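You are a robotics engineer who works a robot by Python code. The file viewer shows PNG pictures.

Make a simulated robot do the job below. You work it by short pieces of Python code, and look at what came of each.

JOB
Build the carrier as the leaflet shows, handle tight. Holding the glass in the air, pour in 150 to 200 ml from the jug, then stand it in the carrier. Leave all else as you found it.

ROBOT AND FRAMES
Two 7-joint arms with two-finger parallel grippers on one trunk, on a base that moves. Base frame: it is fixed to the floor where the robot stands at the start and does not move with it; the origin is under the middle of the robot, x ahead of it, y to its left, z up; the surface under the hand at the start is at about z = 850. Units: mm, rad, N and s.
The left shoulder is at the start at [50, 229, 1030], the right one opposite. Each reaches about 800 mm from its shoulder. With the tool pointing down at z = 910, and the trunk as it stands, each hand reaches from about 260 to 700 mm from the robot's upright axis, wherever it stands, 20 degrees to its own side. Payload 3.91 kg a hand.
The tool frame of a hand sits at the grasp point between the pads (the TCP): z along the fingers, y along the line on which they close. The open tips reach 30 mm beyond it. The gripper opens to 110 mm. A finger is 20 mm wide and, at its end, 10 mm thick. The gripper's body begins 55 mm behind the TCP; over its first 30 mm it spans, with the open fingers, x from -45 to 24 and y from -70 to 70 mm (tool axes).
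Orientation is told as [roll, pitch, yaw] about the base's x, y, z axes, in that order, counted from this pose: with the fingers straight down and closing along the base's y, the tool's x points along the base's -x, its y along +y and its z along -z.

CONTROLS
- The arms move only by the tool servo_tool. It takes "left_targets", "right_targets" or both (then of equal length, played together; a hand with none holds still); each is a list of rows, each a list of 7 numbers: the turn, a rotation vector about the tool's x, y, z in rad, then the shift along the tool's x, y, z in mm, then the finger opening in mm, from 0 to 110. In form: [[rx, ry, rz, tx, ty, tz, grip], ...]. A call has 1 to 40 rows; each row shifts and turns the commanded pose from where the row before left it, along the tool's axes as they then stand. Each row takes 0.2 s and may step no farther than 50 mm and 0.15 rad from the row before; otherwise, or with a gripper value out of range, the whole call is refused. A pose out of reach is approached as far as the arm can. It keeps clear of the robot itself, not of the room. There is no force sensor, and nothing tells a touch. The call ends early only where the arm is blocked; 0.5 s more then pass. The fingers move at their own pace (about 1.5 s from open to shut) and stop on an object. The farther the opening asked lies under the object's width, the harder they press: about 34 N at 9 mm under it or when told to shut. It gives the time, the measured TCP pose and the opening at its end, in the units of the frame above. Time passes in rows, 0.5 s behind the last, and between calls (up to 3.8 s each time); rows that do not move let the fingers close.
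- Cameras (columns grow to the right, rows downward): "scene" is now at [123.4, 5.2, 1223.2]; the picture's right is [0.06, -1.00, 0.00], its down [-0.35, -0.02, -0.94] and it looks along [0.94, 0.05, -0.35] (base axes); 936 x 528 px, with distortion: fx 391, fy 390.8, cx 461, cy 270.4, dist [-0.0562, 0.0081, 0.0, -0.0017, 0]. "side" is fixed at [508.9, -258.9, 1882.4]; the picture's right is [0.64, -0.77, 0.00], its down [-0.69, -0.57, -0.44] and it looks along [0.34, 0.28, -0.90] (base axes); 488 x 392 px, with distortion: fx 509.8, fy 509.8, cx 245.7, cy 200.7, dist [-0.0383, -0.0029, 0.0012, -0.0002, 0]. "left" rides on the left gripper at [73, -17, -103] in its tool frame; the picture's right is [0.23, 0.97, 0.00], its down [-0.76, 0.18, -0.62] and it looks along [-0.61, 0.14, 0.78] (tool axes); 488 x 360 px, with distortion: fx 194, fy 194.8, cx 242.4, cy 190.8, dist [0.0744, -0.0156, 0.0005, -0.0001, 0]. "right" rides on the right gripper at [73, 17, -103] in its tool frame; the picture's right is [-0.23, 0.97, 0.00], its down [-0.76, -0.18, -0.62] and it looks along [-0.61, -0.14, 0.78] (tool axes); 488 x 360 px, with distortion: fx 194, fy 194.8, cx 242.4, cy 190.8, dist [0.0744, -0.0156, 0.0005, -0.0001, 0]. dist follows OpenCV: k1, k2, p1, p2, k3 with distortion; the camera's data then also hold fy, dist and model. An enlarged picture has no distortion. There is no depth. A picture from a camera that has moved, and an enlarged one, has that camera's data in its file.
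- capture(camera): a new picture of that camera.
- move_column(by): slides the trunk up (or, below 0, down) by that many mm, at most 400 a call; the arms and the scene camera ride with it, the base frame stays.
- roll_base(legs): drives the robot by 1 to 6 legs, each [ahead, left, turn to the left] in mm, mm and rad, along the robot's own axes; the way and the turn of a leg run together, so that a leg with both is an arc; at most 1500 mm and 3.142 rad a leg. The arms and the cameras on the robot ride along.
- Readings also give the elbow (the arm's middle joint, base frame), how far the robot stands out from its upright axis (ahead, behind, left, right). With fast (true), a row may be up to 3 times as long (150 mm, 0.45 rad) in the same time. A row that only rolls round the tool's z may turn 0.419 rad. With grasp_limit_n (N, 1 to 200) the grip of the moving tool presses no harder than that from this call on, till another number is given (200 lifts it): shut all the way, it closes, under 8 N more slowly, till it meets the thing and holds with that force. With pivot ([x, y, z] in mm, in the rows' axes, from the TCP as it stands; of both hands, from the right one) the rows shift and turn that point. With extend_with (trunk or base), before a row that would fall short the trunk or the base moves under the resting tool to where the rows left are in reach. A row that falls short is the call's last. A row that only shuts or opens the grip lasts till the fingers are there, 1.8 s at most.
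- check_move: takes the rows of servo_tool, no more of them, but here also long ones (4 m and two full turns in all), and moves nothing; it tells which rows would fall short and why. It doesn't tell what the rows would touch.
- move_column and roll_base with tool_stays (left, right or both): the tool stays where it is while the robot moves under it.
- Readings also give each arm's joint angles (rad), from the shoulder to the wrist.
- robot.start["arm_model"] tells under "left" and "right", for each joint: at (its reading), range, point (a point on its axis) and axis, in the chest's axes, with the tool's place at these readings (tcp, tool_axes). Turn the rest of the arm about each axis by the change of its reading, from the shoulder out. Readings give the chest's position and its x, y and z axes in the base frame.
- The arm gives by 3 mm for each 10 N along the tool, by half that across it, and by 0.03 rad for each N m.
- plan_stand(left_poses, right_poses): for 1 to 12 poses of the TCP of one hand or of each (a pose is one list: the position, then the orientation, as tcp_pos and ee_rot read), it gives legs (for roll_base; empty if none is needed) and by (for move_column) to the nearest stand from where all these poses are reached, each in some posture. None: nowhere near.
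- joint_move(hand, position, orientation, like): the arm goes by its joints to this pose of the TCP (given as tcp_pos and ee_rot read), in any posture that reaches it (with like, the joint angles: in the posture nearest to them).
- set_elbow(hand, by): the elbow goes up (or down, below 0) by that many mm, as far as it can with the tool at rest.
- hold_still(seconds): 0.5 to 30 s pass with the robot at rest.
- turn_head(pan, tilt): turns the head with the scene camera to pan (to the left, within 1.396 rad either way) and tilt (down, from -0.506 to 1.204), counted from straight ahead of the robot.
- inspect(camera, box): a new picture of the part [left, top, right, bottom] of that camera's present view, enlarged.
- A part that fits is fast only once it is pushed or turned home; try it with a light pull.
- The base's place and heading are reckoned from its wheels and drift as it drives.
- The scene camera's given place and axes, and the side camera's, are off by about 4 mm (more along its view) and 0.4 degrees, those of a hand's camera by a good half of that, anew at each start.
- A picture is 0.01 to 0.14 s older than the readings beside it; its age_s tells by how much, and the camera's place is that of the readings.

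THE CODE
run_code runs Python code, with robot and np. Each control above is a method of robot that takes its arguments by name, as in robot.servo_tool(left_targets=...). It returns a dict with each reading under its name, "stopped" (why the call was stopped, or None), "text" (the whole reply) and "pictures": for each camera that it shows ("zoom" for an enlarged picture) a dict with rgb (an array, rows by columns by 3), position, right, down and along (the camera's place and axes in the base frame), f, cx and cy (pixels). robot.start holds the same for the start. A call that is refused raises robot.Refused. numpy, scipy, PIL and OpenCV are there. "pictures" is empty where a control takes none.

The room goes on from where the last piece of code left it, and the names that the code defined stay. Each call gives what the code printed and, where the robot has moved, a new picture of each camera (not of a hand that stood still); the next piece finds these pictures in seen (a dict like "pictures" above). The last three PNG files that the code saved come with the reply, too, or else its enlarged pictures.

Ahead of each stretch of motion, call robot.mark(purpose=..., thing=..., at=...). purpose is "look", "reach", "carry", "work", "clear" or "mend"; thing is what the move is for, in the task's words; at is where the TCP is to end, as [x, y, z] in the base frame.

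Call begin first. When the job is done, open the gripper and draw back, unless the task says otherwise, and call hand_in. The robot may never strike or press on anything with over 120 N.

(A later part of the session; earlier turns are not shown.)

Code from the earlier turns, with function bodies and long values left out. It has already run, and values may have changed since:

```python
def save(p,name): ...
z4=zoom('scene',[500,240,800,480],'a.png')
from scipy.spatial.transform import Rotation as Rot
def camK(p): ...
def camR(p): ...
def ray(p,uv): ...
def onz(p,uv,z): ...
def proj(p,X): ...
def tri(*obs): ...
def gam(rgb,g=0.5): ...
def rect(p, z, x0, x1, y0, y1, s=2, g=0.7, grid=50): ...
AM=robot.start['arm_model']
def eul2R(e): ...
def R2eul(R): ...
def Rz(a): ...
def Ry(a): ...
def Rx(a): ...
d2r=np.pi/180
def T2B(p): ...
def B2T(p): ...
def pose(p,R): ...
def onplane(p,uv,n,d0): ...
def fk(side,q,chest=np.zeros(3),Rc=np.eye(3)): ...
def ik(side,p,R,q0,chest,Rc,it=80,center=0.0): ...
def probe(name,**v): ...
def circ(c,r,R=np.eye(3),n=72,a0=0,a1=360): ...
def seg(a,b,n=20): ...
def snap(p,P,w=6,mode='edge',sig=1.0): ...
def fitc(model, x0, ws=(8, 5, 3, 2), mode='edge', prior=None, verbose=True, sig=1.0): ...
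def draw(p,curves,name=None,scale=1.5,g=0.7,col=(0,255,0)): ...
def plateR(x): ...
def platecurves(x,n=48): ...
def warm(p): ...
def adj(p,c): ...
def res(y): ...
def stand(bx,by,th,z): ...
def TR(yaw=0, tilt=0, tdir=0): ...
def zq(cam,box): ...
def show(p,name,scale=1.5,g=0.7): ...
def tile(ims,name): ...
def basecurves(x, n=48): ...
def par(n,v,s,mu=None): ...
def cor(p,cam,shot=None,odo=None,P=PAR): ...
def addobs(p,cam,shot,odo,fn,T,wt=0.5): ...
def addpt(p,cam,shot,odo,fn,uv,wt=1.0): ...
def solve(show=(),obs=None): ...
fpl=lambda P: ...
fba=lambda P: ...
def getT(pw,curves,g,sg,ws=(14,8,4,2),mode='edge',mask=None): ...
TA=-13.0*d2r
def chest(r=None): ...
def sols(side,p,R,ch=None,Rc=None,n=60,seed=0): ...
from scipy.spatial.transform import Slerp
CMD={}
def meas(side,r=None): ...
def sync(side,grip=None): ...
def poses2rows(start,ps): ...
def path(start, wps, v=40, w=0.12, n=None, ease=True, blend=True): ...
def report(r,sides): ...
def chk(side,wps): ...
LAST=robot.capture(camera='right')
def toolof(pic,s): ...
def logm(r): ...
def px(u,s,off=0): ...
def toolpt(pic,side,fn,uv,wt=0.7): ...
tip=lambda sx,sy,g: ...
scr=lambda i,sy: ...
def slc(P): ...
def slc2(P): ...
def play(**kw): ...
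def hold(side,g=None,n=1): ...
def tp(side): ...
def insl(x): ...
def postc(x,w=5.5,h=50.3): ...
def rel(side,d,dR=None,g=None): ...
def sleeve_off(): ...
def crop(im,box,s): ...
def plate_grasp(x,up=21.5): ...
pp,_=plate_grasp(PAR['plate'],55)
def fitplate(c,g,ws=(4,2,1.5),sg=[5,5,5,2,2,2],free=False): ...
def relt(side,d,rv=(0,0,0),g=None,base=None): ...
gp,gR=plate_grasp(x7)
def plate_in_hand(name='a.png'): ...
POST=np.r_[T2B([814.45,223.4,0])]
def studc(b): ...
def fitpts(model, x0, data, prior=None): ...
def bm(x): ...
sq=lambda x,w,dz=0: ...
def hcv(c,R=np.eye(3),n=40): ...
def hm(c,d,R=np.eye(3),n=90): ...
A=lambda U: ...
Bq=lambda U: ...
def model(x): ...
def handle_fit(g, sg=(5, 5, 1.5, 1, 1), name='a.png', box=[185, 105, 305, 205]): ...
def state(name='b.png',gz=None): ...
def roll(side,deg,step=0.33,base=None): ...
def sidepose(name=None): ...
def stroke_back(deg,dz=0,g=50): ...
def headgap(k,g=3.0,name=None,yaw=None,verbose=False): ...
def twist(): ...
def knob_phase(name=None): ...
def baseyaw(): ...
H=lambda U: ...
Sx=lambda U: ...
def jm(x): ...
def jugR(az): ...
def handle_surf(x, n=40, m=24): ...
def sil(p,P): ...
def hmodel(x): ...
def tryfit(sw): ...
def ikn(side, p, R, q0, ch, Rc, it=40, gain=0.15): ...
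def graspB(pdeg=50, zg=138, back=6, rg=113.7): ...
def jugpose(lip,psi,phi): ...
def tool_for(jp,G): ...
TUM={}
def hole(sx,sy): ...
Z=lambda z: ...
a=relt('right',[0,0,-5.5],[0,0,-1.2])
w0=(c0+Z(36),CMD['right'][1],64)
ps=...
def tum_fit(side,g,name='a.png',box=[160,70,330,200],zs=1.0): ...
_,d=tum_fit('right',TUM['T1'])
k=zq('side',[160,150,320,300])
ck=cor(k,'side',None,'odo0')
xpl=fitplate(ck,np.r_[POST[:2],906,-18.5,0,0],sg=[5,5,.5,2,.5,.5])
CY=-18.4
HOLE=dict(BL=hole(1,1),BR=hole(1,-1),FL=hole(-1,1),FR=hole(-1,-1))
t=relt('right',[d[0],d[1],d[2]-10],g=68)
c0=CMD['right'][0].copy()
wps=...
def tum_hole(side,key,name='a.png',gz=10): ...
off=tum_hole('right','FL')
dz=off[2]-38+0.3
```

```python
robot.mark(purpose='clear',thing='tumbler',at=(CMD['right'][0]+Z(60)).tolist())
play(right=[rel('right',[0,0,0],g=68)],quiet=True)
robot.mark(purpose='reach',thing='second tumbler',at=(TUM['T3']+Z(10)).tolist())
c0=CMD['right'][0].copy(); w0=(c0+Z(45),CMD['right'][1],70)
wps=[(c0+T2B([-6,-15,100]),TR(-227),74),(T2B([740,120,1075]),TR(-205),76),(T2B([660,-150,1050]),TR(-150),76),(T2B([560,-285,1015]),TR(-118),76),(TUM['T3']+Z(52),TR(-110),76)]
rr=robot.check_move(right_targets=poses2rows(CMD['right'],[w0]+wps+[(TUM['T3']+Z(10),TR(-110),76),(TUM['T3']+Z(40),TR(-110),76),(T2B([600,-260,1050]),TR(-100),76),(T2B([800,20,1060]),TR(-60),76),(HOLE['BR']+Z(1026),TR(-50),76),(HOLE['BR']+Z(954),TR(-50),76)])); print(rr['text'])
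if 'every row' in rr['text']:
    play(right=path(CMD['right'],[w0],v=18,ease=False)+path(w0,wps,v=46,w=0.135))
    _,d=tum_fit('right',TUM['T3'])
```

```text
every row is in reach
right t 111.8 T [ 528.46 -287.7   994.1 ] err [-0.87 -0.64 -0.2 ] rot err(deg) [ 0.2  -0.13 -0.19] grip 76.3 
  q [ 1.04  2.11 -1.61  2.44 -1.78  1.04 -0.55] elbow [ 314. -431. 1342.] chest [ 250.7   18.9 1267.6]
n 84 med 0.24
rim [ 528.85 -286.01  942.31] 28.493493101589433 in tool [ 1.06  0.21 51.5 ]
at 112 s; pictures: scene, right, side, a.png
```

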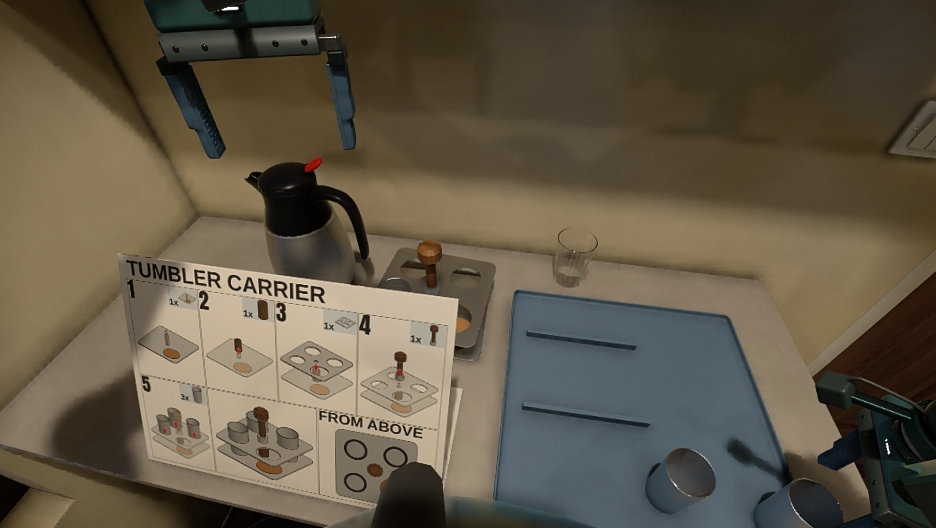

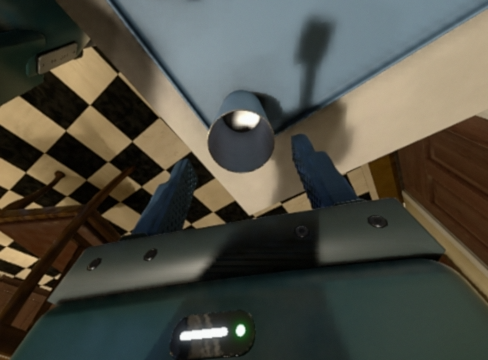

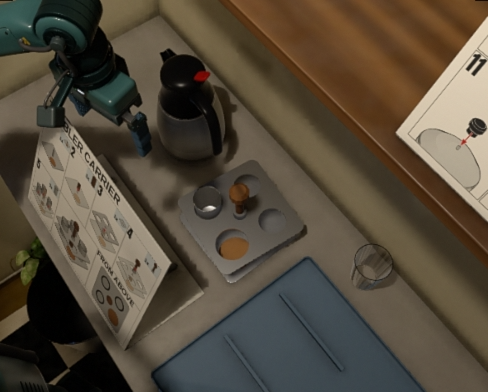

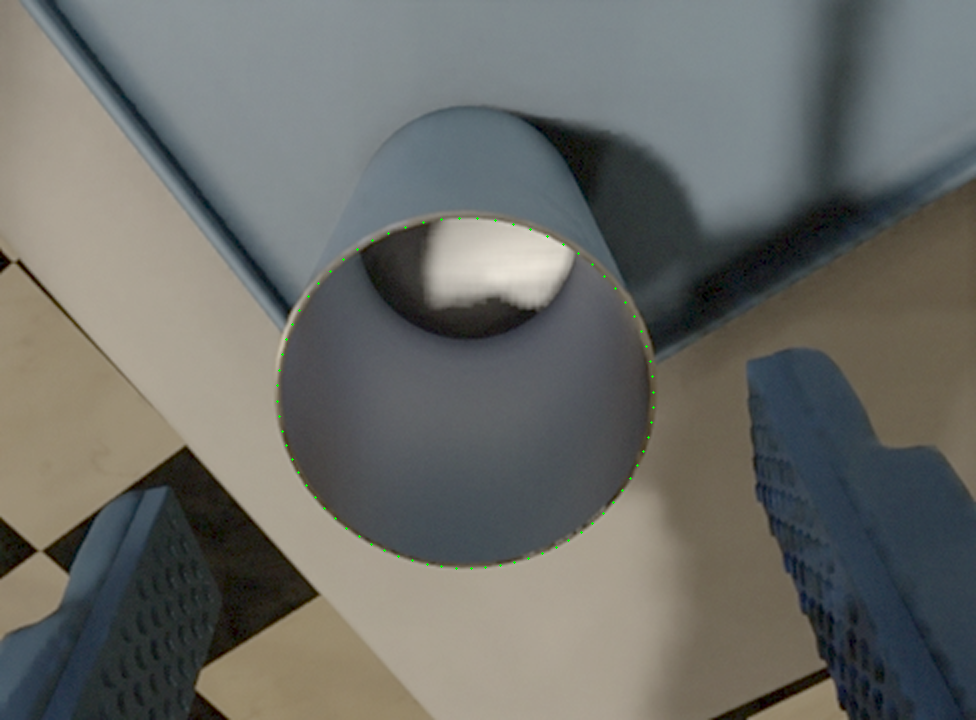

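```python
g3=zq('scene',[500,210,656,298]); g3s=zq('side',[335,232,415,296]); j3=zq('scene',[230,140,400,290]); j3s=zq('side',[135,40,255,170])
t=relt('right',[d[0],d[1],d[2]-10],g=68)
wps=[(t[0]+T2B([3,0,35]),TR(-110),0),(T2B([600,-265,1035]),TR(-100),0),(T2B([740,-110,1045]),TR(-76),0),(T2B([830,70,1040]),TR(-56),0),(HOLE['BR']+Z(1026),TR(-50),0)]
rr=robot.check_move(right_targets=poses2rows(CMD['right'],[t]+path(t,wps,v=42)+[(HOLE['BR']+Z(954),TR(-50),0)])); print(rr['text'])
if 'every row' in rr['text']:
    play(right=path(CMD['right'],[t],v=18)+[(t[0],t[1],0)])
    robot.mark(purpose='carry',thing='second tumbler',at=(HOLE['BR']+Z(954)).tolist())
    play(right=path(CMD['right'],wps,v=42))
    off=tum_hole('right','BR')
```

```text
every row is in reach
right t 114.6 T [ 527.69 -284.79  952.5 ] err [-2.2   1.34 -0.3 ] rot err(deg) [ 0.23 -0.03 -0.24] grip 56.4 
  q [ 1.01  2.02 -1.71  2.39 -1.92  0.95 -0.47] elbow [ 338. -435. 1320.] chest [ 251.7   19.  1262.8]
right t 118.5 T [ 860.19  170.06 1024.1 ] err [ 1.62  0.45 -1.9 ] rot err(deg) [-0.26  0.23 -0.48] grip 56.4 
  q [ 1.43  0.06 -1.35  0.64 -1.82  1.58 -1.41] elbow [ 652.  -45. 1216.] chest [ 250.4   17.9 1257.6]
n 80 med 0.24
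n 178 med 0.26
rim [ 859.04  171.64 1016.73] in tool [0.63 0.22 8.25] plate [813.41 225.22 906.22] [-18.13  -0.33   0.13] rim-hole [  1.21  -0.4  110.34]
at 118 s; pictures: scene, right, side, a.png
```

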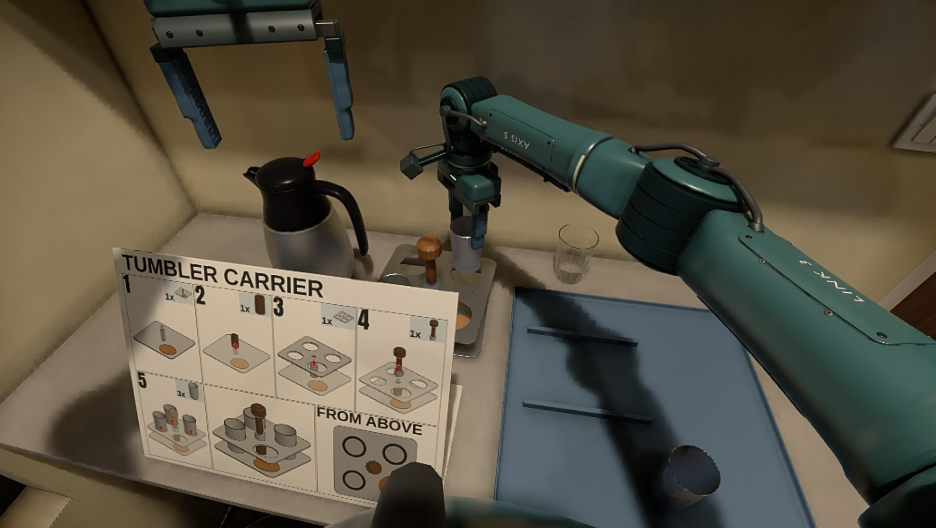

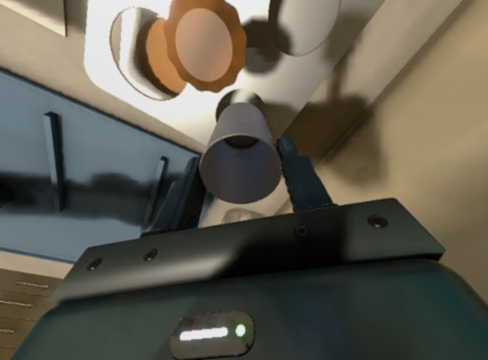

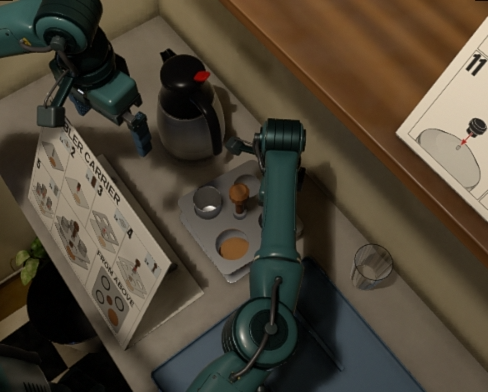

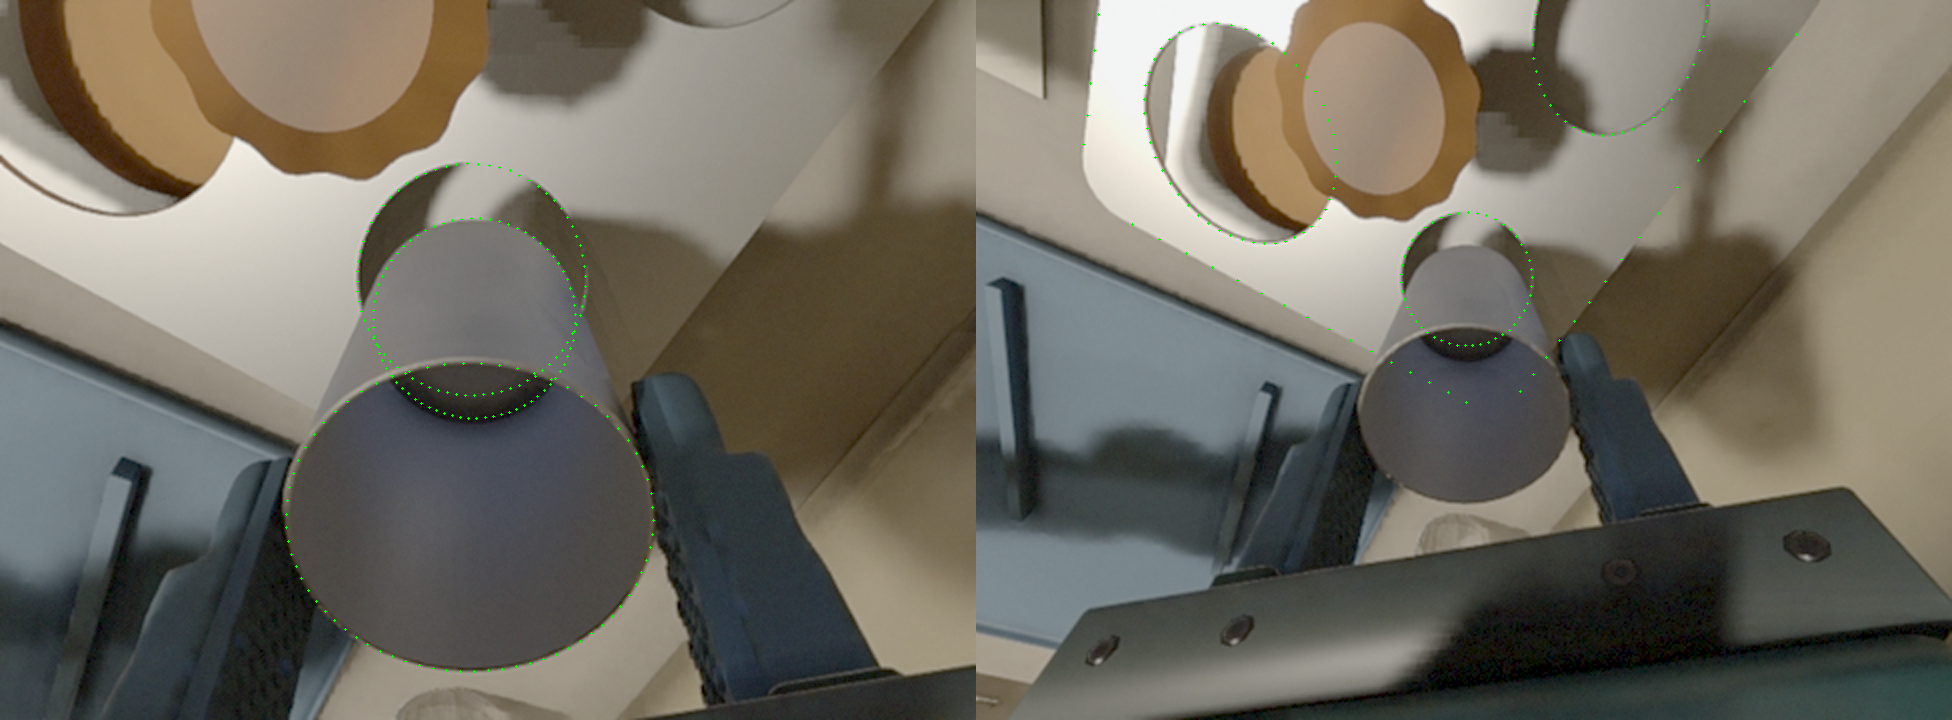

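```python
dz=off[2]-38-0.3; ox,oy=-off[0]*0.8,-off[1]*0.8
play(right=path(CMD['right'],[rel('right',[ox,oy,-14]),rel('right',[ox,oy,-dz+8]),],v=16,ease=False)+[rel('right',[ox,oy,-dz+3]),rel('right',[ox,oy,-dz])])
cg3=cor(g3,'scene'); cg3s=cor(g3s,'side',None,'odo0')
tile([draw(cg3,[],scale=2.2,g=0.6)[:900,600:1500],draw(cg3s,[],scale=2,g=0.6)],'a.png')
```

```text
right t 120.1 T [857.49 170.67 953.7 ] err [-0.11  0.74 -0.26] rot err(deg) [-0.19  0.14 -0.48] grip 56.4 
  q [ 1.33  0.01 -1.39  0.52 -1.85  1.45 -1.46] elbow [ 640.  -29. 1184.] chest [ 250.3   17.9 1257.6]
at 120 s; pictures: scene, right, side, a.png
```

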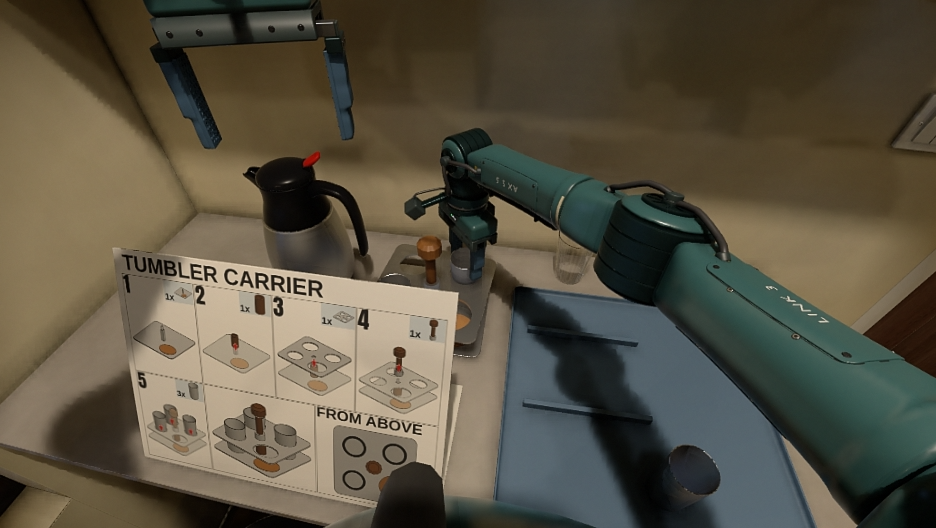

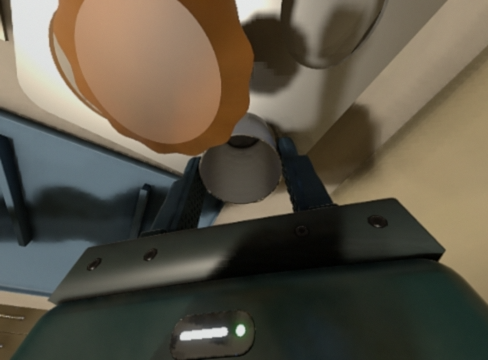

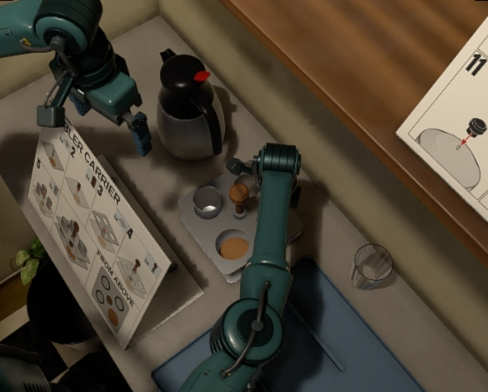

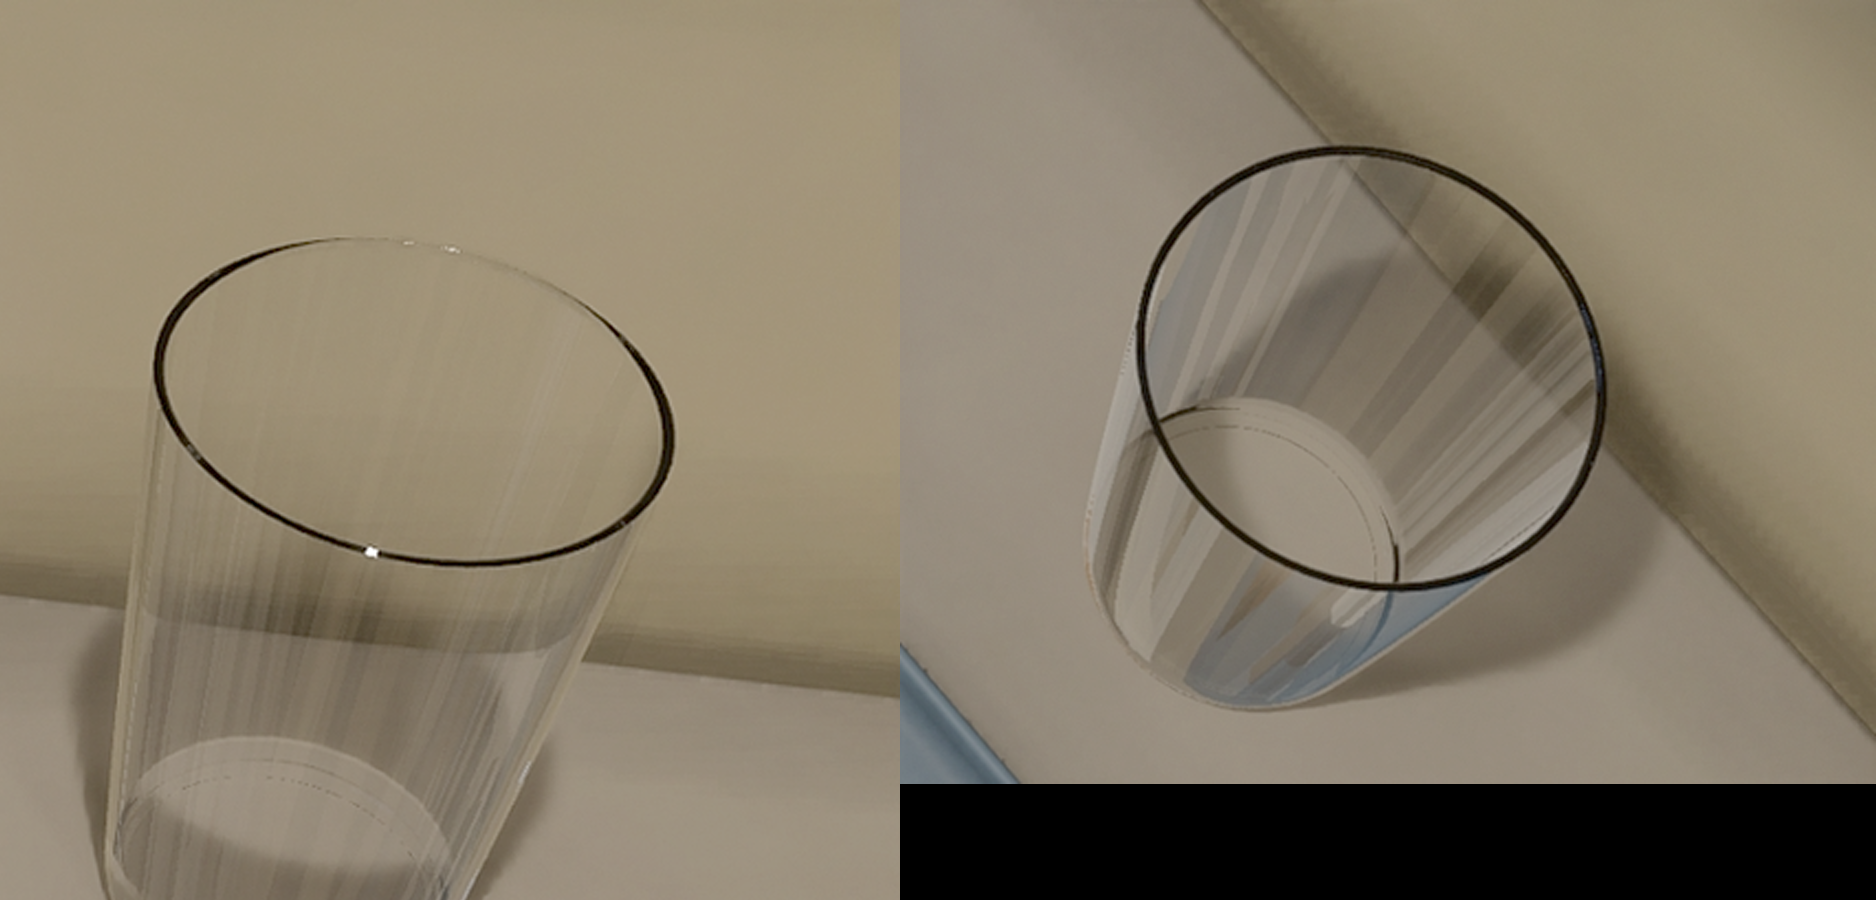

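```python
cz4=cor(z4,'scene','sc0','odo0')
X,e=tri((cg3,px((415+600,402),2.2)),(cg3s,px((1372-900,368),2))); print(X,e)
xr=fitc(lambda x:[(cg3,circ(x[:3],x[3],n=90)+np.r_[x[4:7]],'dark'),(cg3s,circ(x[:3],x[3],n=90),'dark'),(cz4,circ(x[:3],x[3],n=90)+np.r_[x[7:10]],'dark')],np.r_[X,37,np.zeros(6)],ws=(8,4,2),prior=lambda x:x[4:]/0.5); print(xr,B2T(xr[:3]))
def gl(c,rb=28,zb=852,zi=860,ri=26): return [circ(c[:3],xr[3]),circ([c[0],c[1],zb],rb),circ([c[0],c[1],zi],ri)]
tile([draw(cg3,gl(xr[:3]+xr[4:7]),scale=2.2,g=0.6)[150:1100,600:1400],draw(cg3s,gl(xr),scale=2,g=0.6)[:,150:800],draw(cz4,gl(xr[:3]+xr[7:10]),scale=5,g=0.6)[150:900,1420:1950]],'a.png')
```

```text
[ 913.17 -242.08  952.43] [0.06290516299626266, 0.06290516299615884]
n 245 med 0.21
[ 912.68 -241.63  954.24   36.15   -0.22    0.51   -0.18    0.15    0.06    0.21] [943.64 -30.13 954.24]
at 120 s; pictures: a.png
```

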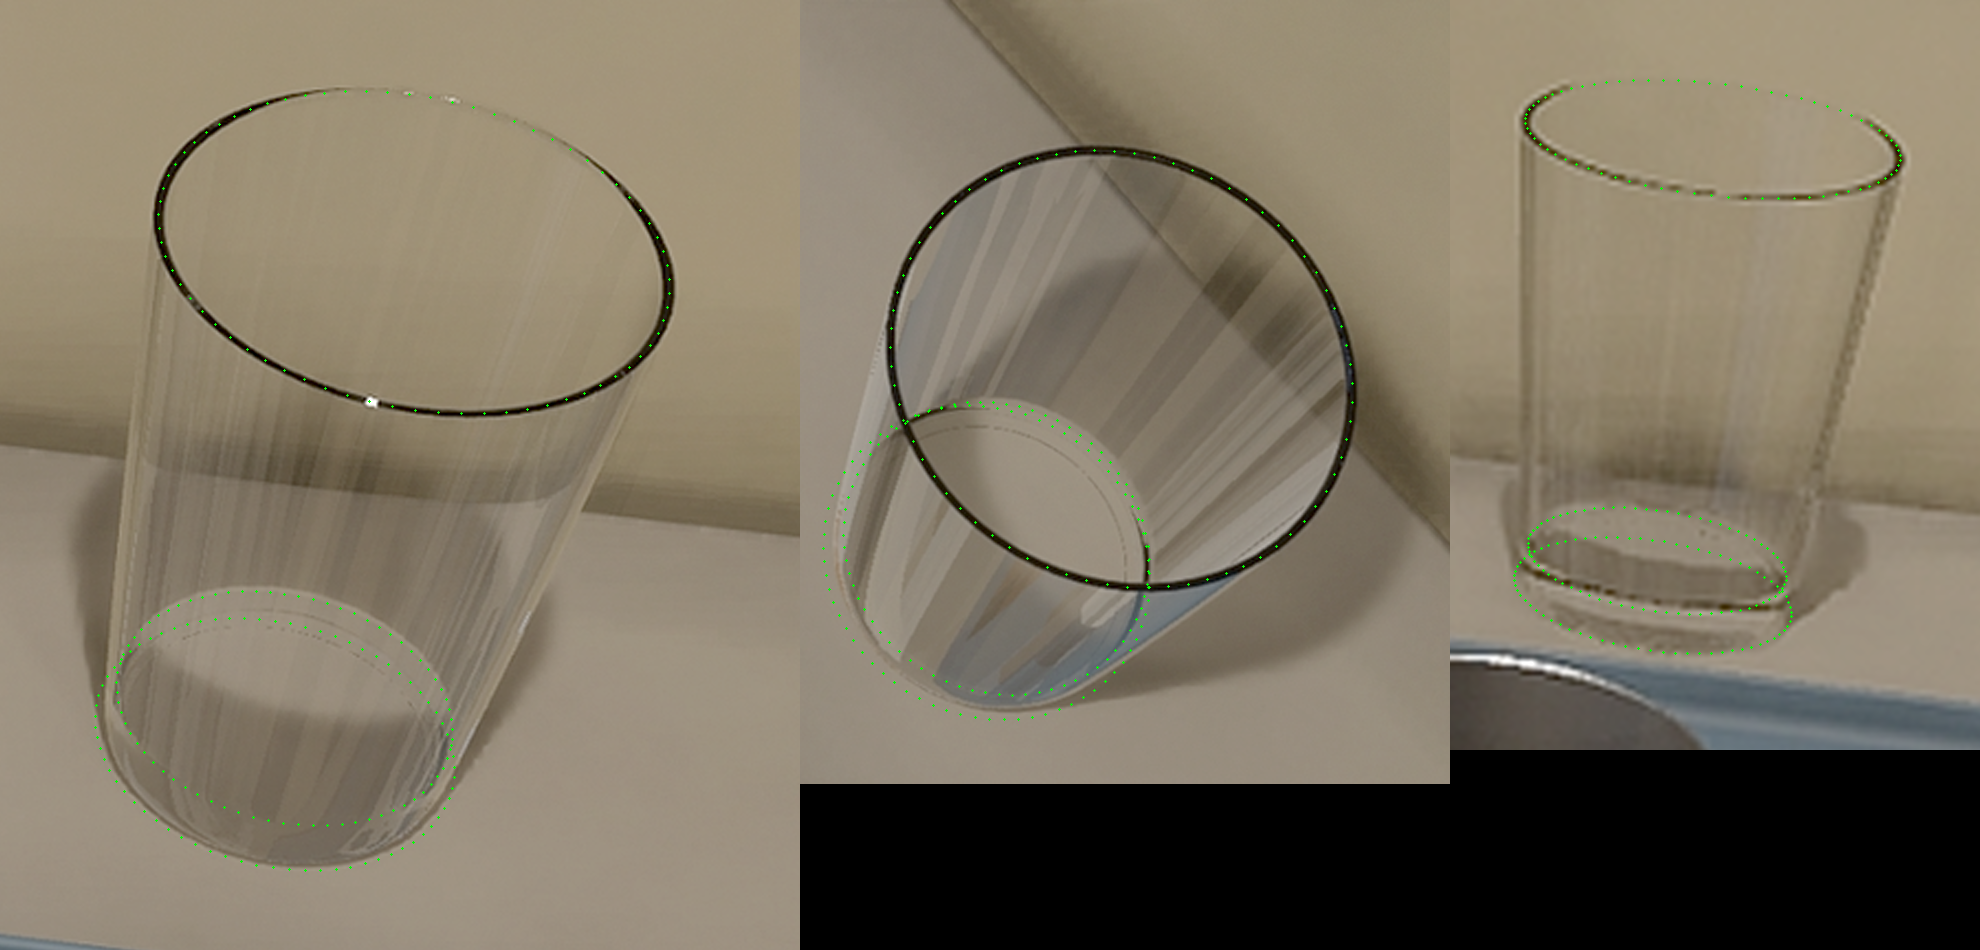

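```python
GL=xr[:3].copy()
def sim(side,q0,ps,ch,Rc,sub=3,w=np.ones(7)):
    q=np.array(q0,float); out=[]; rg=np.array(AM[side]['range'])
    p0,Rr,_,_=fk(side,q,ch,Rc)
    for p,R,*_ in ps:
        n=max(sub,int(np.linalg.norm(p-p0)/15),int(Rot.from_matrix(R@Rr.T).magnitude()/0.06)); sl=Slerp([0,1],Rot.from_matrix([Rr,R]))
        for s in np.linspace(0,1,n+1)[1:]:
            q,e1,e2,pts=ik(side,p0+(p-p0)*s,sl(s).as_matrix(),q,ch,Rc,it=8)
        out.append((q.copy(),pts,e1,e2)); p0,Rr=p,R
    return out
ch,Rc=chest()
o=sim('right',[1.01,2.02,-1.71,2.39,-1.92,0.95,-0.47],wps,ch,Rc); print(o[-1][0],B2T(o[-1][1][3]),'actual [1.43 0.06 -1.35 0.64 -1.82 1.58 -1.41] 652 -45 1216')
o=sim('right',[1.45,0.95,-1.34,2.23,-1.55,1.72,-1.58],[(T2B([613,40,1030]),TR(0)),(T2B([609,56,905]),TR(0))],ch,Rc); print(o[-1][0],B2T(o[-1][1][3]),'actual [1.11 0.68 -1.62 2.03 -2.04 1.44 -1.47] 622 -240 1143')
o=sim('right',[1.41,-0.01,-1.44,0.72,-1.78,1.54,-2.75],[(T2B([814,223,1012]),TR(y)) for y in (0,-100,-200,-287)],ch,Rc); print(o[-1][0],B2T(o[-1][1][3]),'actual [1.3 -0.05 -1.13 0.71 -2.09 1.65 2.83] 630 -13 1188')
o=sim('right',[1.27,-0.14,-1.51,0.45,-1.8,1.35,-2.25],[(T2B([814,223,970]),TR(0)),(T2B([765,20,1012]),TR(-22)),(pp,gR)],ch,Rc); print(o[-1][0],B2T(o[-1][1][3]),'actual [1.05 1.33 -1.43 1.86 -1.72 1.18 -1.55] 516 -390 1211')
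ch0,Rc0=stand(243,74,0,1260); ql=np.array(LAST['left_joint angles'])
pl,Rl,_,_=fk('left',ql,ch0,Rc0); print(B2T(pl))
W=[(T2B([640,0,1200]),TR(20)),(T2B([560,-135,1050]),TR(40)),(TUM['T2']+Z(10),TR(40)),(TUM['T2']+Z(50),TR(40)),(T2B([640,-60,1090]),TR(40)),(T2B([760,120,1135]),TR(40)),(HOLE['BL']+Z(1125),TR(40)),(HOLE['BL']+Z(954),TR(40))]
for (p,R),o in zip(W,sim('left',ql,W,ch0,Rc0)): print(B2T(p).round(),o[0],'elbow',B2T(o[1][3]).round(),round(o[2],1))
```

```text
[ 1.42  0.06 -1.34  0.66 -1.83  1.59 -1.41] [ 647.96  -45.06 1216.55] actual [1.43 0.06 -1.35 0.64 -1.82 1.58 -1.41] 652 -45 1216
[ 1.12  0.68 -1.63  2.03 -2.04  1.43 -1.47] [ 621.8  -239.92 1146.72] actual [1.11 0.68 -1.62 2.03 -2.04 1.44 -1.47] 622 -240 1143
[ 1.31 -0.05 -1.12  0.72 -2.09  1.66  2.84] [ 631.26  -15.18 1185.51] actual [1.3 -0.05 -1.13 0.71 -2.09 1.65 2.83] 630 -13 1188
[ 1.06  1.32 -1.45  1.85 -1.71  1.17 -1.54] [ 516.48 -391.9  1213.28] actual [1.05 1.33 -1.43 1.86 -1.72 1.18 -1.55] 516 -390 1211
[ 710.39  186.6  1284.78]
[ 640.    0. 1200.] [ 1.88  0.04 -1.51  1.47 -1.27  1.67 -1.33] elbow [ 589.  294. 1355.] 0.0
[ 560. -135. 1050.] [ 1.42 -0.37 -1.5   1.3  -1.74  1.64 -0.76] elbow [ 575.  172. 1258.] 7.2
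[ 548. -149.  952.] [ 1.08 -0.37 -1.52  1.21 -2.06  1.65 -0.79] elbow [ 564.  172. 1183.] 31.7
[ 548. -149.  992.] [ 1.12 -0.37 -1.42  1.27 -2.06  1.74 -0.77] elbow [ 567.  172. 1195.] 29.4
[ 640.  -60. 1090.] [ 1.5  -0.16 -1.43  1.34 -1.67  1.71 -0.96] elbow [ 596.  235. 1242.] 0.0
[ 760.  120. 1135.] [ 1.57  0.27 -1.35  1.32 -1.63  1.78 -1.39] elbow [ 597.  365. 1264.] 0.0
[ 868.  267. 1125.] [ 1.6   0.32 -1.39  0.79 -1.69  1.72 -1.98] elbow [ 593.  382. 1271.] 0.0
[868. 267. 954.] [ 1.33  0.28 -1.45  0.69 -1.76  1.43 -2.03] elbow [ 588.  369. 1190.] 0.0
at 120 s; pictures: none, as the robot has not moved
```

```python
r_=robot.plan_stand(right_poses=[pose(HOLE['BL']+Z(954),TR(30)),pose(HOLE['BL']+Z(1120),TR(30))]); print(r_['text'])
ch,Rc=chest(); q=np.array(LAST['right_joint angles']); c0=CMD['right'][0]
def tilt_about_y(R,deg): return R@Ry(deg*d2r)
for yaw,tl in [(-10,10),(-10,13)]:
    Rg=tilt_about_y(TR(yaw),tl); print('tool z',Rz(-TA)@Rg[:,2])
    rim=TUM['T2']; gpos=rim-Rg[:,2]*12
    W=[(c0+Z(100),TR(-50)),(T2B([760,20,1075]),TR(-35)),(T2B([610,-130,1030]),Rg),(rim-Rg[:,2]*52,Rg),(gpos,Rg),(gpos+T2B([8,0,35]),Rg),(T2B([640,-130,1060]),Rg),(T2B([720,-120,1120]),Rg)]
    for (p,R),o in zip(W,sim('right',q,W,ch,Rc)): print(B2T(p).round(),o[0],'elbow',B2T(o[1][3]).round(),round(o[2],1))
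    ch2,Rc2=stand(243,74,36,1260); p1_,R1_,_,_=fk('right',o[0],ch2,Rc2); print('after turn',B2T(p1_))
    Rb=tilt_about_y(TR(36),tl); rb=HOLE['BL']+Z(944)
    W=[(T2B([860,170,1125]),Rb),(rb+Z(110)-Rb[:,2]*12,Rb),(rb-Rb[:,2]*12,Rb)]
    for (p,R),o in zip(W,sim('right',o[0],W,ch2,Rc2)): print(B2T(p).round(),o[0],'elbow',B2T(o[1][3]).round(),round(o[2],1))
```

```text
legs: [[0.0, 0.0, 1.047]]
by: 0.0
tool z [-0.17  0.03 -0.98]
[ 858.  170. 1054.] [ 1.47  0.07 -1.35  0.68 -1.8   1.63 -1.39] elbow [ 650.  -48. 1231.] 0.0
[ 760.   20. 1075.] [ 1.38  0.73 -1.28  1.69 -1.7   1.74 -1.32] elbow [ 637. -250. 1216.] 0.0
[ 610. -130. 1030.] [ 1.15  1.4  -1.27  2.27 -1.53  1.57 -1.81] elbow [ 504. -402. 1233.] 0.0
[ 557. -150.  994.] [ 1.03  1.55 -1.37  2.43 -1.66  1.4  -1.8 ] elbow [ 464. -421. 1247.] 0.0
[ 550. -149.  954.] [ 0.95  1.51 -1.44  2.4  -1.79  1.31 -1.78] elbow [ 472. -418. 1237.] 0.0
[ 558. -149.  989.] [ 1.02  1.54 -1.37  2.42 -1.68  1.39 -1.8 ] elbow [ 467. -420. 1245.] 0.0
[ 640. -130. 1060.] [ 1.22  1.34 -1.22  2.17 -1.46  1.67 -1.86] elbow [ 518. -393. 1234.] 0.0
[ 720. -120. 1120.] [ 1.37  1.14 -1.16  1.83 -1.43  1.88 -1.96] elbow [ 569. -353. 1236.] 0.0
after turn [ 760.33   52.49 1122.4 ]
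[ 860.  170. 1125.] [ 1.52  0.61 -1.27  1.08 -1.66  1.94 -2.68] elbow [ 728.  -59. 1251.] 0.0
[ 869.  268. 1066.] [ 1.51  0.18 -1.34  0.43 -1.75  1.78 -2.89] elbow [ 688.   70. 1246.] 0.0
[869. 268. 956.] [ 1.38  0.1  -1.54  0.27 -1.6   1.55 -2.97] elbow [ 672.   87. 1200.] 4.1
tool z [-0.22  0.04 -0.97]
[ 858.  170. 1054.] [ 1.47  0.07 -1.35  0.68 -1.8   1.63 -1.39] elbow [ 650.  -48. 1231.] 0.0
[ 760.   20. 1075.] [ 1.38  0.73 -1.28  1.69 -1.7   1.74 -1.32] elbow [ 637. -250. 1216.] 0.0
[ 610. -130. 1030.] [ 1.14  1.38 -1.27  2.24 -1.49  1.59 -1.84] elbow [ 507. -400. 1231.] 0.0
[ 559. -151.  993.] [ 1.03  1.53 -1.35  2.39 -1.6   1.42 -1.84] elbow [ 468. -420. 1245.] 0.0
[ 550. -149.  954.] [ 0.95  1.49 -1.43  2.36 -1.73  1.32 -1.82] elbow [ 475. -416. 1235.] 0.0
[ 558. -149.  989.] [ 1.02  1.52 -1.36  2.38 -1.62  1.41 -1.83] elbow [ 470. -419. 1243.] 0.0
[ 640. -130. 1060.] [ 1.21  1.33 -1.21  2.13 -1.42  1.69 -1.88] elbow [ 521. -391. 1232.] 0.0
[ 720. -120. 1120.] [ 1.37  1.12 -1.16  1.79 -1.39  1.91 -1.97] elbow [ 573. -350. 1235.] 0.0
after turn [ 760.33   52.49 1122.4 ]
[ 860.  170. 1125.] [ 1.53  0.58 -1.3   1.01 -1.64  1.97 -2.71] elbow [ 727.  -48. 1255.] 0.0
[ 870.  269. 1066.] [ 1.54  0.1  -1.46  0.27 -1.65  1.79 -2.97] elbow [ 676.   91. 1253.] 3.5
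[870. 269. 956.] [ 1.38  0.1  -1.57  0.26 -1.57  1.58 -2.97] elbow [ 671.   89. 1201.] 11.5
at 120 s; pictures: scene, side
```

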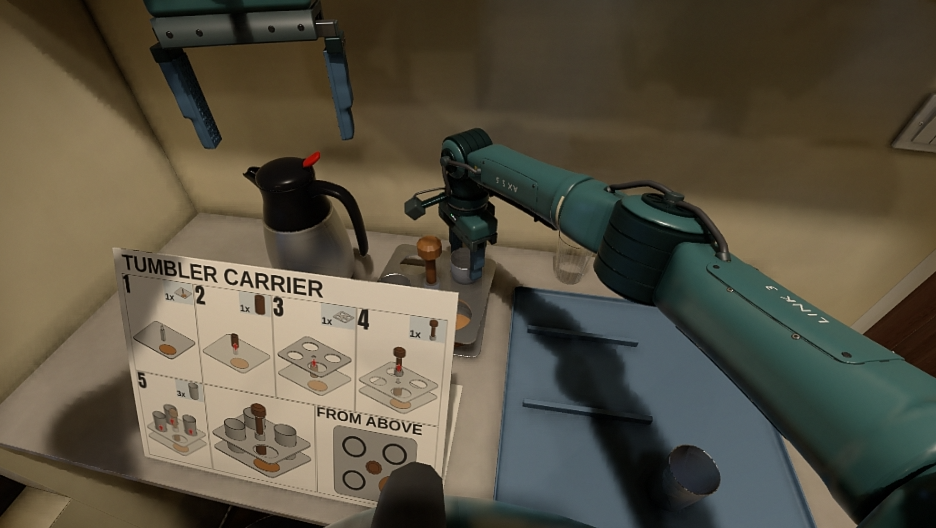

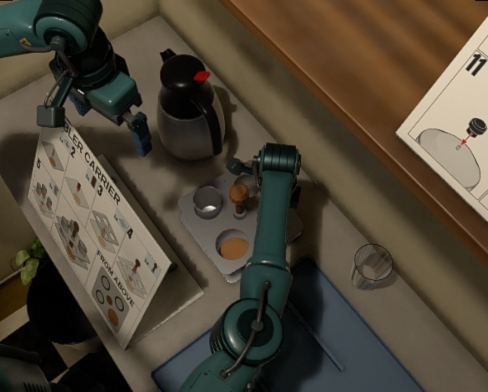

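```python
for nm,v in [('post+right',dict(right_poses=[pose(T2B([814,200,1000]),TR(0)),pose(T2B([790,-330,1000]),TR(0))])),('post',dict(right_poses=[pose(T2B([840,200,1000]),TR(0))])),('left post',dict(left_poses=[pose(T2B([840,230,1050]),TR(0))]))]:
    print(nm,robot.plan_stand(**v)['text'].replace('\n',' '))
tl=7; Rg=tilt_about_y(TR(-10),tl); rim=TUM['T2']; gpos=rim-Rg[:,2]*12
W=[(c0+Z(100),TR(-50)),(T2B([760,20,1075]),TR(-35)),(T2B([620,-130,1030]),Rg),(rim-Rg[:,2]*52+T2B([10,0,0]),Rg),(gpos,Rg),(gpos+T2B([14,0,35]),Rg),(T2B([640,-150,1040]),Rg),(T2B([750,-190,1070]),Rg)]
for (p,R),o in zip(W,sim('right',q,W,ch,Rc)): print(B2T(p).round(),o[0],'elbow',B2T(o[1][3]).round(),round(o[2],1))
ch2,Rc2=stand(243,74,42,1260); p1_,R1_,_,_=fk('right',o[0],ch2,Rc2); print('after turn',B2T(p1_), 'left',B2T(fk('left',ql,ch2,Rc2)[0]),B2T(fk('left',ql,ch2,Rc2)[2][3]))
Rb=tilt_about_y(TR(24),tl); rb=HOLE['BL']+Z(944)
W=[(T2B([885,170,1075]),Rb),(rb+Z(110)-Rb[:,2]*12,Rb),(rb-Rb[:,2]*12,Rb)]
for (p,R),o in zip(W,sim('right',o[0],W,ch2,Rc2)): print(B2T(p).round(),o[0],'elbow',B2T(o[1][3]).round(),round(o[2],1))
```

```text
post+right legs: [[0.0, 0.0, 0.262]] by: 0.0
post legs: [[0.0, 0.0, 1.047]] by: 0.0
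left post legs: [[0.0, 0.0, -0.524]] by: 0.0
[ 858.  170. 1054.] [ 1.47  0.07 -1.35  0.68 -1.8   1.63 -1.39] elbow [ 650.  -48. 1231.] 0.0
[ 760.   20. 1075.] [ 1.38  0.73 -1.28  1.69 -1.7   1.74 -1.32] elbow [ 637. -250. 1216.] 0.0
[ 620. -130. 1030.] [ 1.16  1.39 -1.28  2.27 -1.58  1.56 -1.81] elbow [ 505. -401. 1233.] 0.0
[ 564. -150.  994.] [ 1.04  1.54 -1.37  2.44 -1.71  1.4  -1.78] elbow [ 465. -421. 1247.] 0.0
[ 549. -149.  954.] [ 0.95  1.52 -1.46  2.44 -1.87  1.29 -1.74] elbow [ 469. -419. 1238.] 0.0
[ 563. -149.  989.] [ 1.03  1.54 -1.38  2.44 -1.73  1.38 -1.78] elbow [ 466. -421. 1246.] 0.0
[ 640. -150. 1040.] [ 1.18  1.42 -1.26  2.2  -1.55  1.58 -1.91] elbow [ 498. -405. 1238.] 0.0
[ 750. -190. 1070.] [ 1.28  1.27 -1.21  1.74 -1.55  1.74 -2.22] elbow [ 538. -380. 1232.] 0.0
after turn [ 817.04   56.51 1072.4 ] left [ 514.99  470.42 1284.78] [ 243.93  544.76 1367.  ]
[ 885.  170. 1075.] [ 1.4   0.81 -1.25  1.17 -1.68  1.8  -2.49] elbow [ 742.  -70. 1228.] 0.0
[ 869.  268. 1066.] [ 1.44  0.51 -1.28  0.88 -1.73  1.76 -2.48] elbow [ 730.   24. 1230.] 0.0
[869. 268. 956.] [ 1.28  0.46 -1.32  0.76 -1.77  1.56 -2.54] elbow [ 718.   33. 1182.] 0.0
at 120 s; pictures: scene, side
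```

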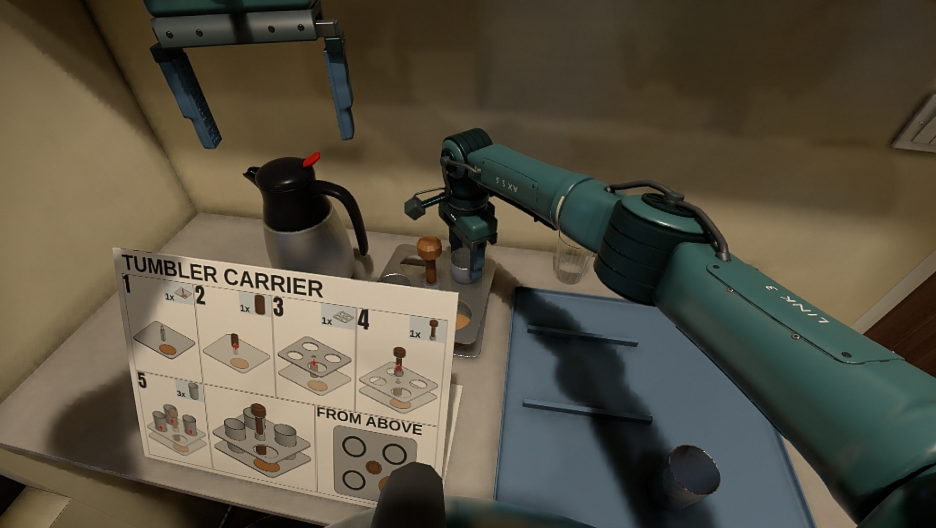

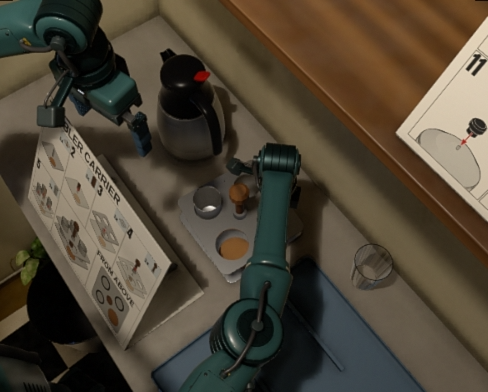

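```python
tl=-8; Rg=tilt_about_y(TR(-178),tl); print(Rz(-TA)@Rg[:,2]); rim=TUM['T2']; gpos=rim-Rg[:,2]*12
c0=CMD['right'][0].copy(); w0=(c0+Z(45),CMD['right'][1],70)
wps=[(c0+T2B([-4,-18,100]),TR(-53),74),(T2B([800,40,1075]),TR(-85),76),(T2B([680,-110,1050]),TR(-145),76),(rim-Rg[:,2]*54+T2B([10,0,0]),Rg,76)]
W=[w0]+wps+[(gpos,Rg),(gpos+T2B([14,0,35]),Rg),(T2B([640,-150,1040]),tilt_about_y(TR(-140),tl)),(T2B([740,-130,1070]),tilt_about_y(TR(-80),tl))]
O=sim('right',q,W,ch,Rc)
for w_,o in zip(W,O): print(B2T(w_[0]).round(),o[0],'elbow',B2T(o[1][3]).round(),round(o[2],1))
ch2,Rc2=stand(243,74,31.3,1260); print('after turn',B2T(fk('right',o[0],ch2,Rc2)[0]))
Rb=tilt_about_y(TR(24),tl); rb=HOLE['BL']+Z(944)
W2=[(T2B([880,150,1075]),tilt_about_y(TR(0),tl)),(T2B([888,222,1072]),Rb),(rb+Z(110)-Rb[:,2]*12,Rb),(rb-Rb[:,2]*12,Rb)]
O2=sim('right',o[0],W2,ch2,Rc2)
for w_,o in zip(W2,O2): print(B2T(w_[0]).round(),o[0],'elbow',B2T(o[1][3]).round(),round(o[2],1))
if max(o[2] for o in O+O2)<1:
    robot.mark(purpose='clear',thing='second tumbler',at=(c0+Z(60)).tolist())
    play(right=[rel('right',[0,0,0],g=68)],quiet=True)
    robot.mark(purpose='reach',thing='third tumbler',at=gpos.tolist())
    play(right=path(CMD['right'],[w0],v=18,ease=False)+path(w0,wps,v=46,w=0.14))
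    rim,d=tum_fit('right',TUM['T2'])
```

```text
[-0.14 -0.   -0.99]
[858. 170. 999.] [ 1.39  0.05 -1.37  0.63 -1.83  1.53 -1.42] elbow [ 645.  -42. 1205.] 0.0
[ 854.  152. 1054.] [ 1.45  0.16 -1.34  0.81 -1.8   1.64 -1.3 ] elbow [ 656.  -74. 1226.] 0.0
[ 800.   40. 1075.] [ 1.38  0.61 -1.26  1.47 -1.75  1.76 -0.56] elbow [ 649. -215. 1213.] 0.0
[ 680. -110. 1050.] [ 1.15  1.24 -1.16  2.14 -1.67  1.65  0.54] elbow [ 541. -376. 1217.] 0.0
[ 565. -149.  996.] [ 0.96  1.51 -1.27  2.43 -1.7   1.45  1.17] elbow [ 472. -418. 1241.] 0.0
[ 549. -149.  954.] [ 0.86  1.49 -1.36  2.42 -1.85  1.34  1.2 ] elbow [ 474. -416. 1232.] 0.0
[ 563. -149.  989.] [ 0.94  1.51 -1.28  2.43 -1.72  1.43  1.17] elbow [ 473. -418. 1240.] 0.0
[ 640. -150. 1040.] [ 1.11  1.35 -1.17  2.21 -1.62  1.71  0.43] elbow [ 514. -396. 1226.] 0.0
[ 740. -130. 1070.] [ 1.25  1.12 -1.18  1.91 -1.76  1.82 -0.72] elbow [ 569. -351. 1217.] 0.1
after turn [ 778.68    5.64 1072.43]
[ 880.  150. 1075.] [ 1.4   0.66 -1.28  1.29 -1.88  1.66 -2.01] elbow [ 713. -113. 1223.] 0.0
[ 888.  222. 1072.] [ 1.44  0.44 -1.31  1.02 -1.87  1.58 -2.47] elbow [ 710.  -45. 1229.] 0.0
[ 866.  266. 1066.] [ 1.45  0.32 -1.32  0.95 -1.88  1.57 -2.42] elbow [ 701.   -9. 1228.] 0.0
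[866. 266. 956.] [ 1.28  0.28 -1.37  0.84 -1.95  1.37 -2.45] elbow [ 689.   -1. 1178.] 0.0
right t 125.9 T [ 566.4  -148.39  997.1 ] err [1.16 0.27 1.33] rot err(deg) [ 0.11 -0.03 -0.34] grip 75.9 
  q [ 0.9   1.51 -1.21  2.42 -1.7   1.45  1.17] elbow [ 470. -419. 1240.] chest [ 251.1   18.7 1258.1]
n 73 med 0.34
rim [ 549.93 -148.39  945.62] 27.707693659918494 in tool [-8.51 -0.79 52.71]
at 126 s; pictures: scene, right, side, a.png
```

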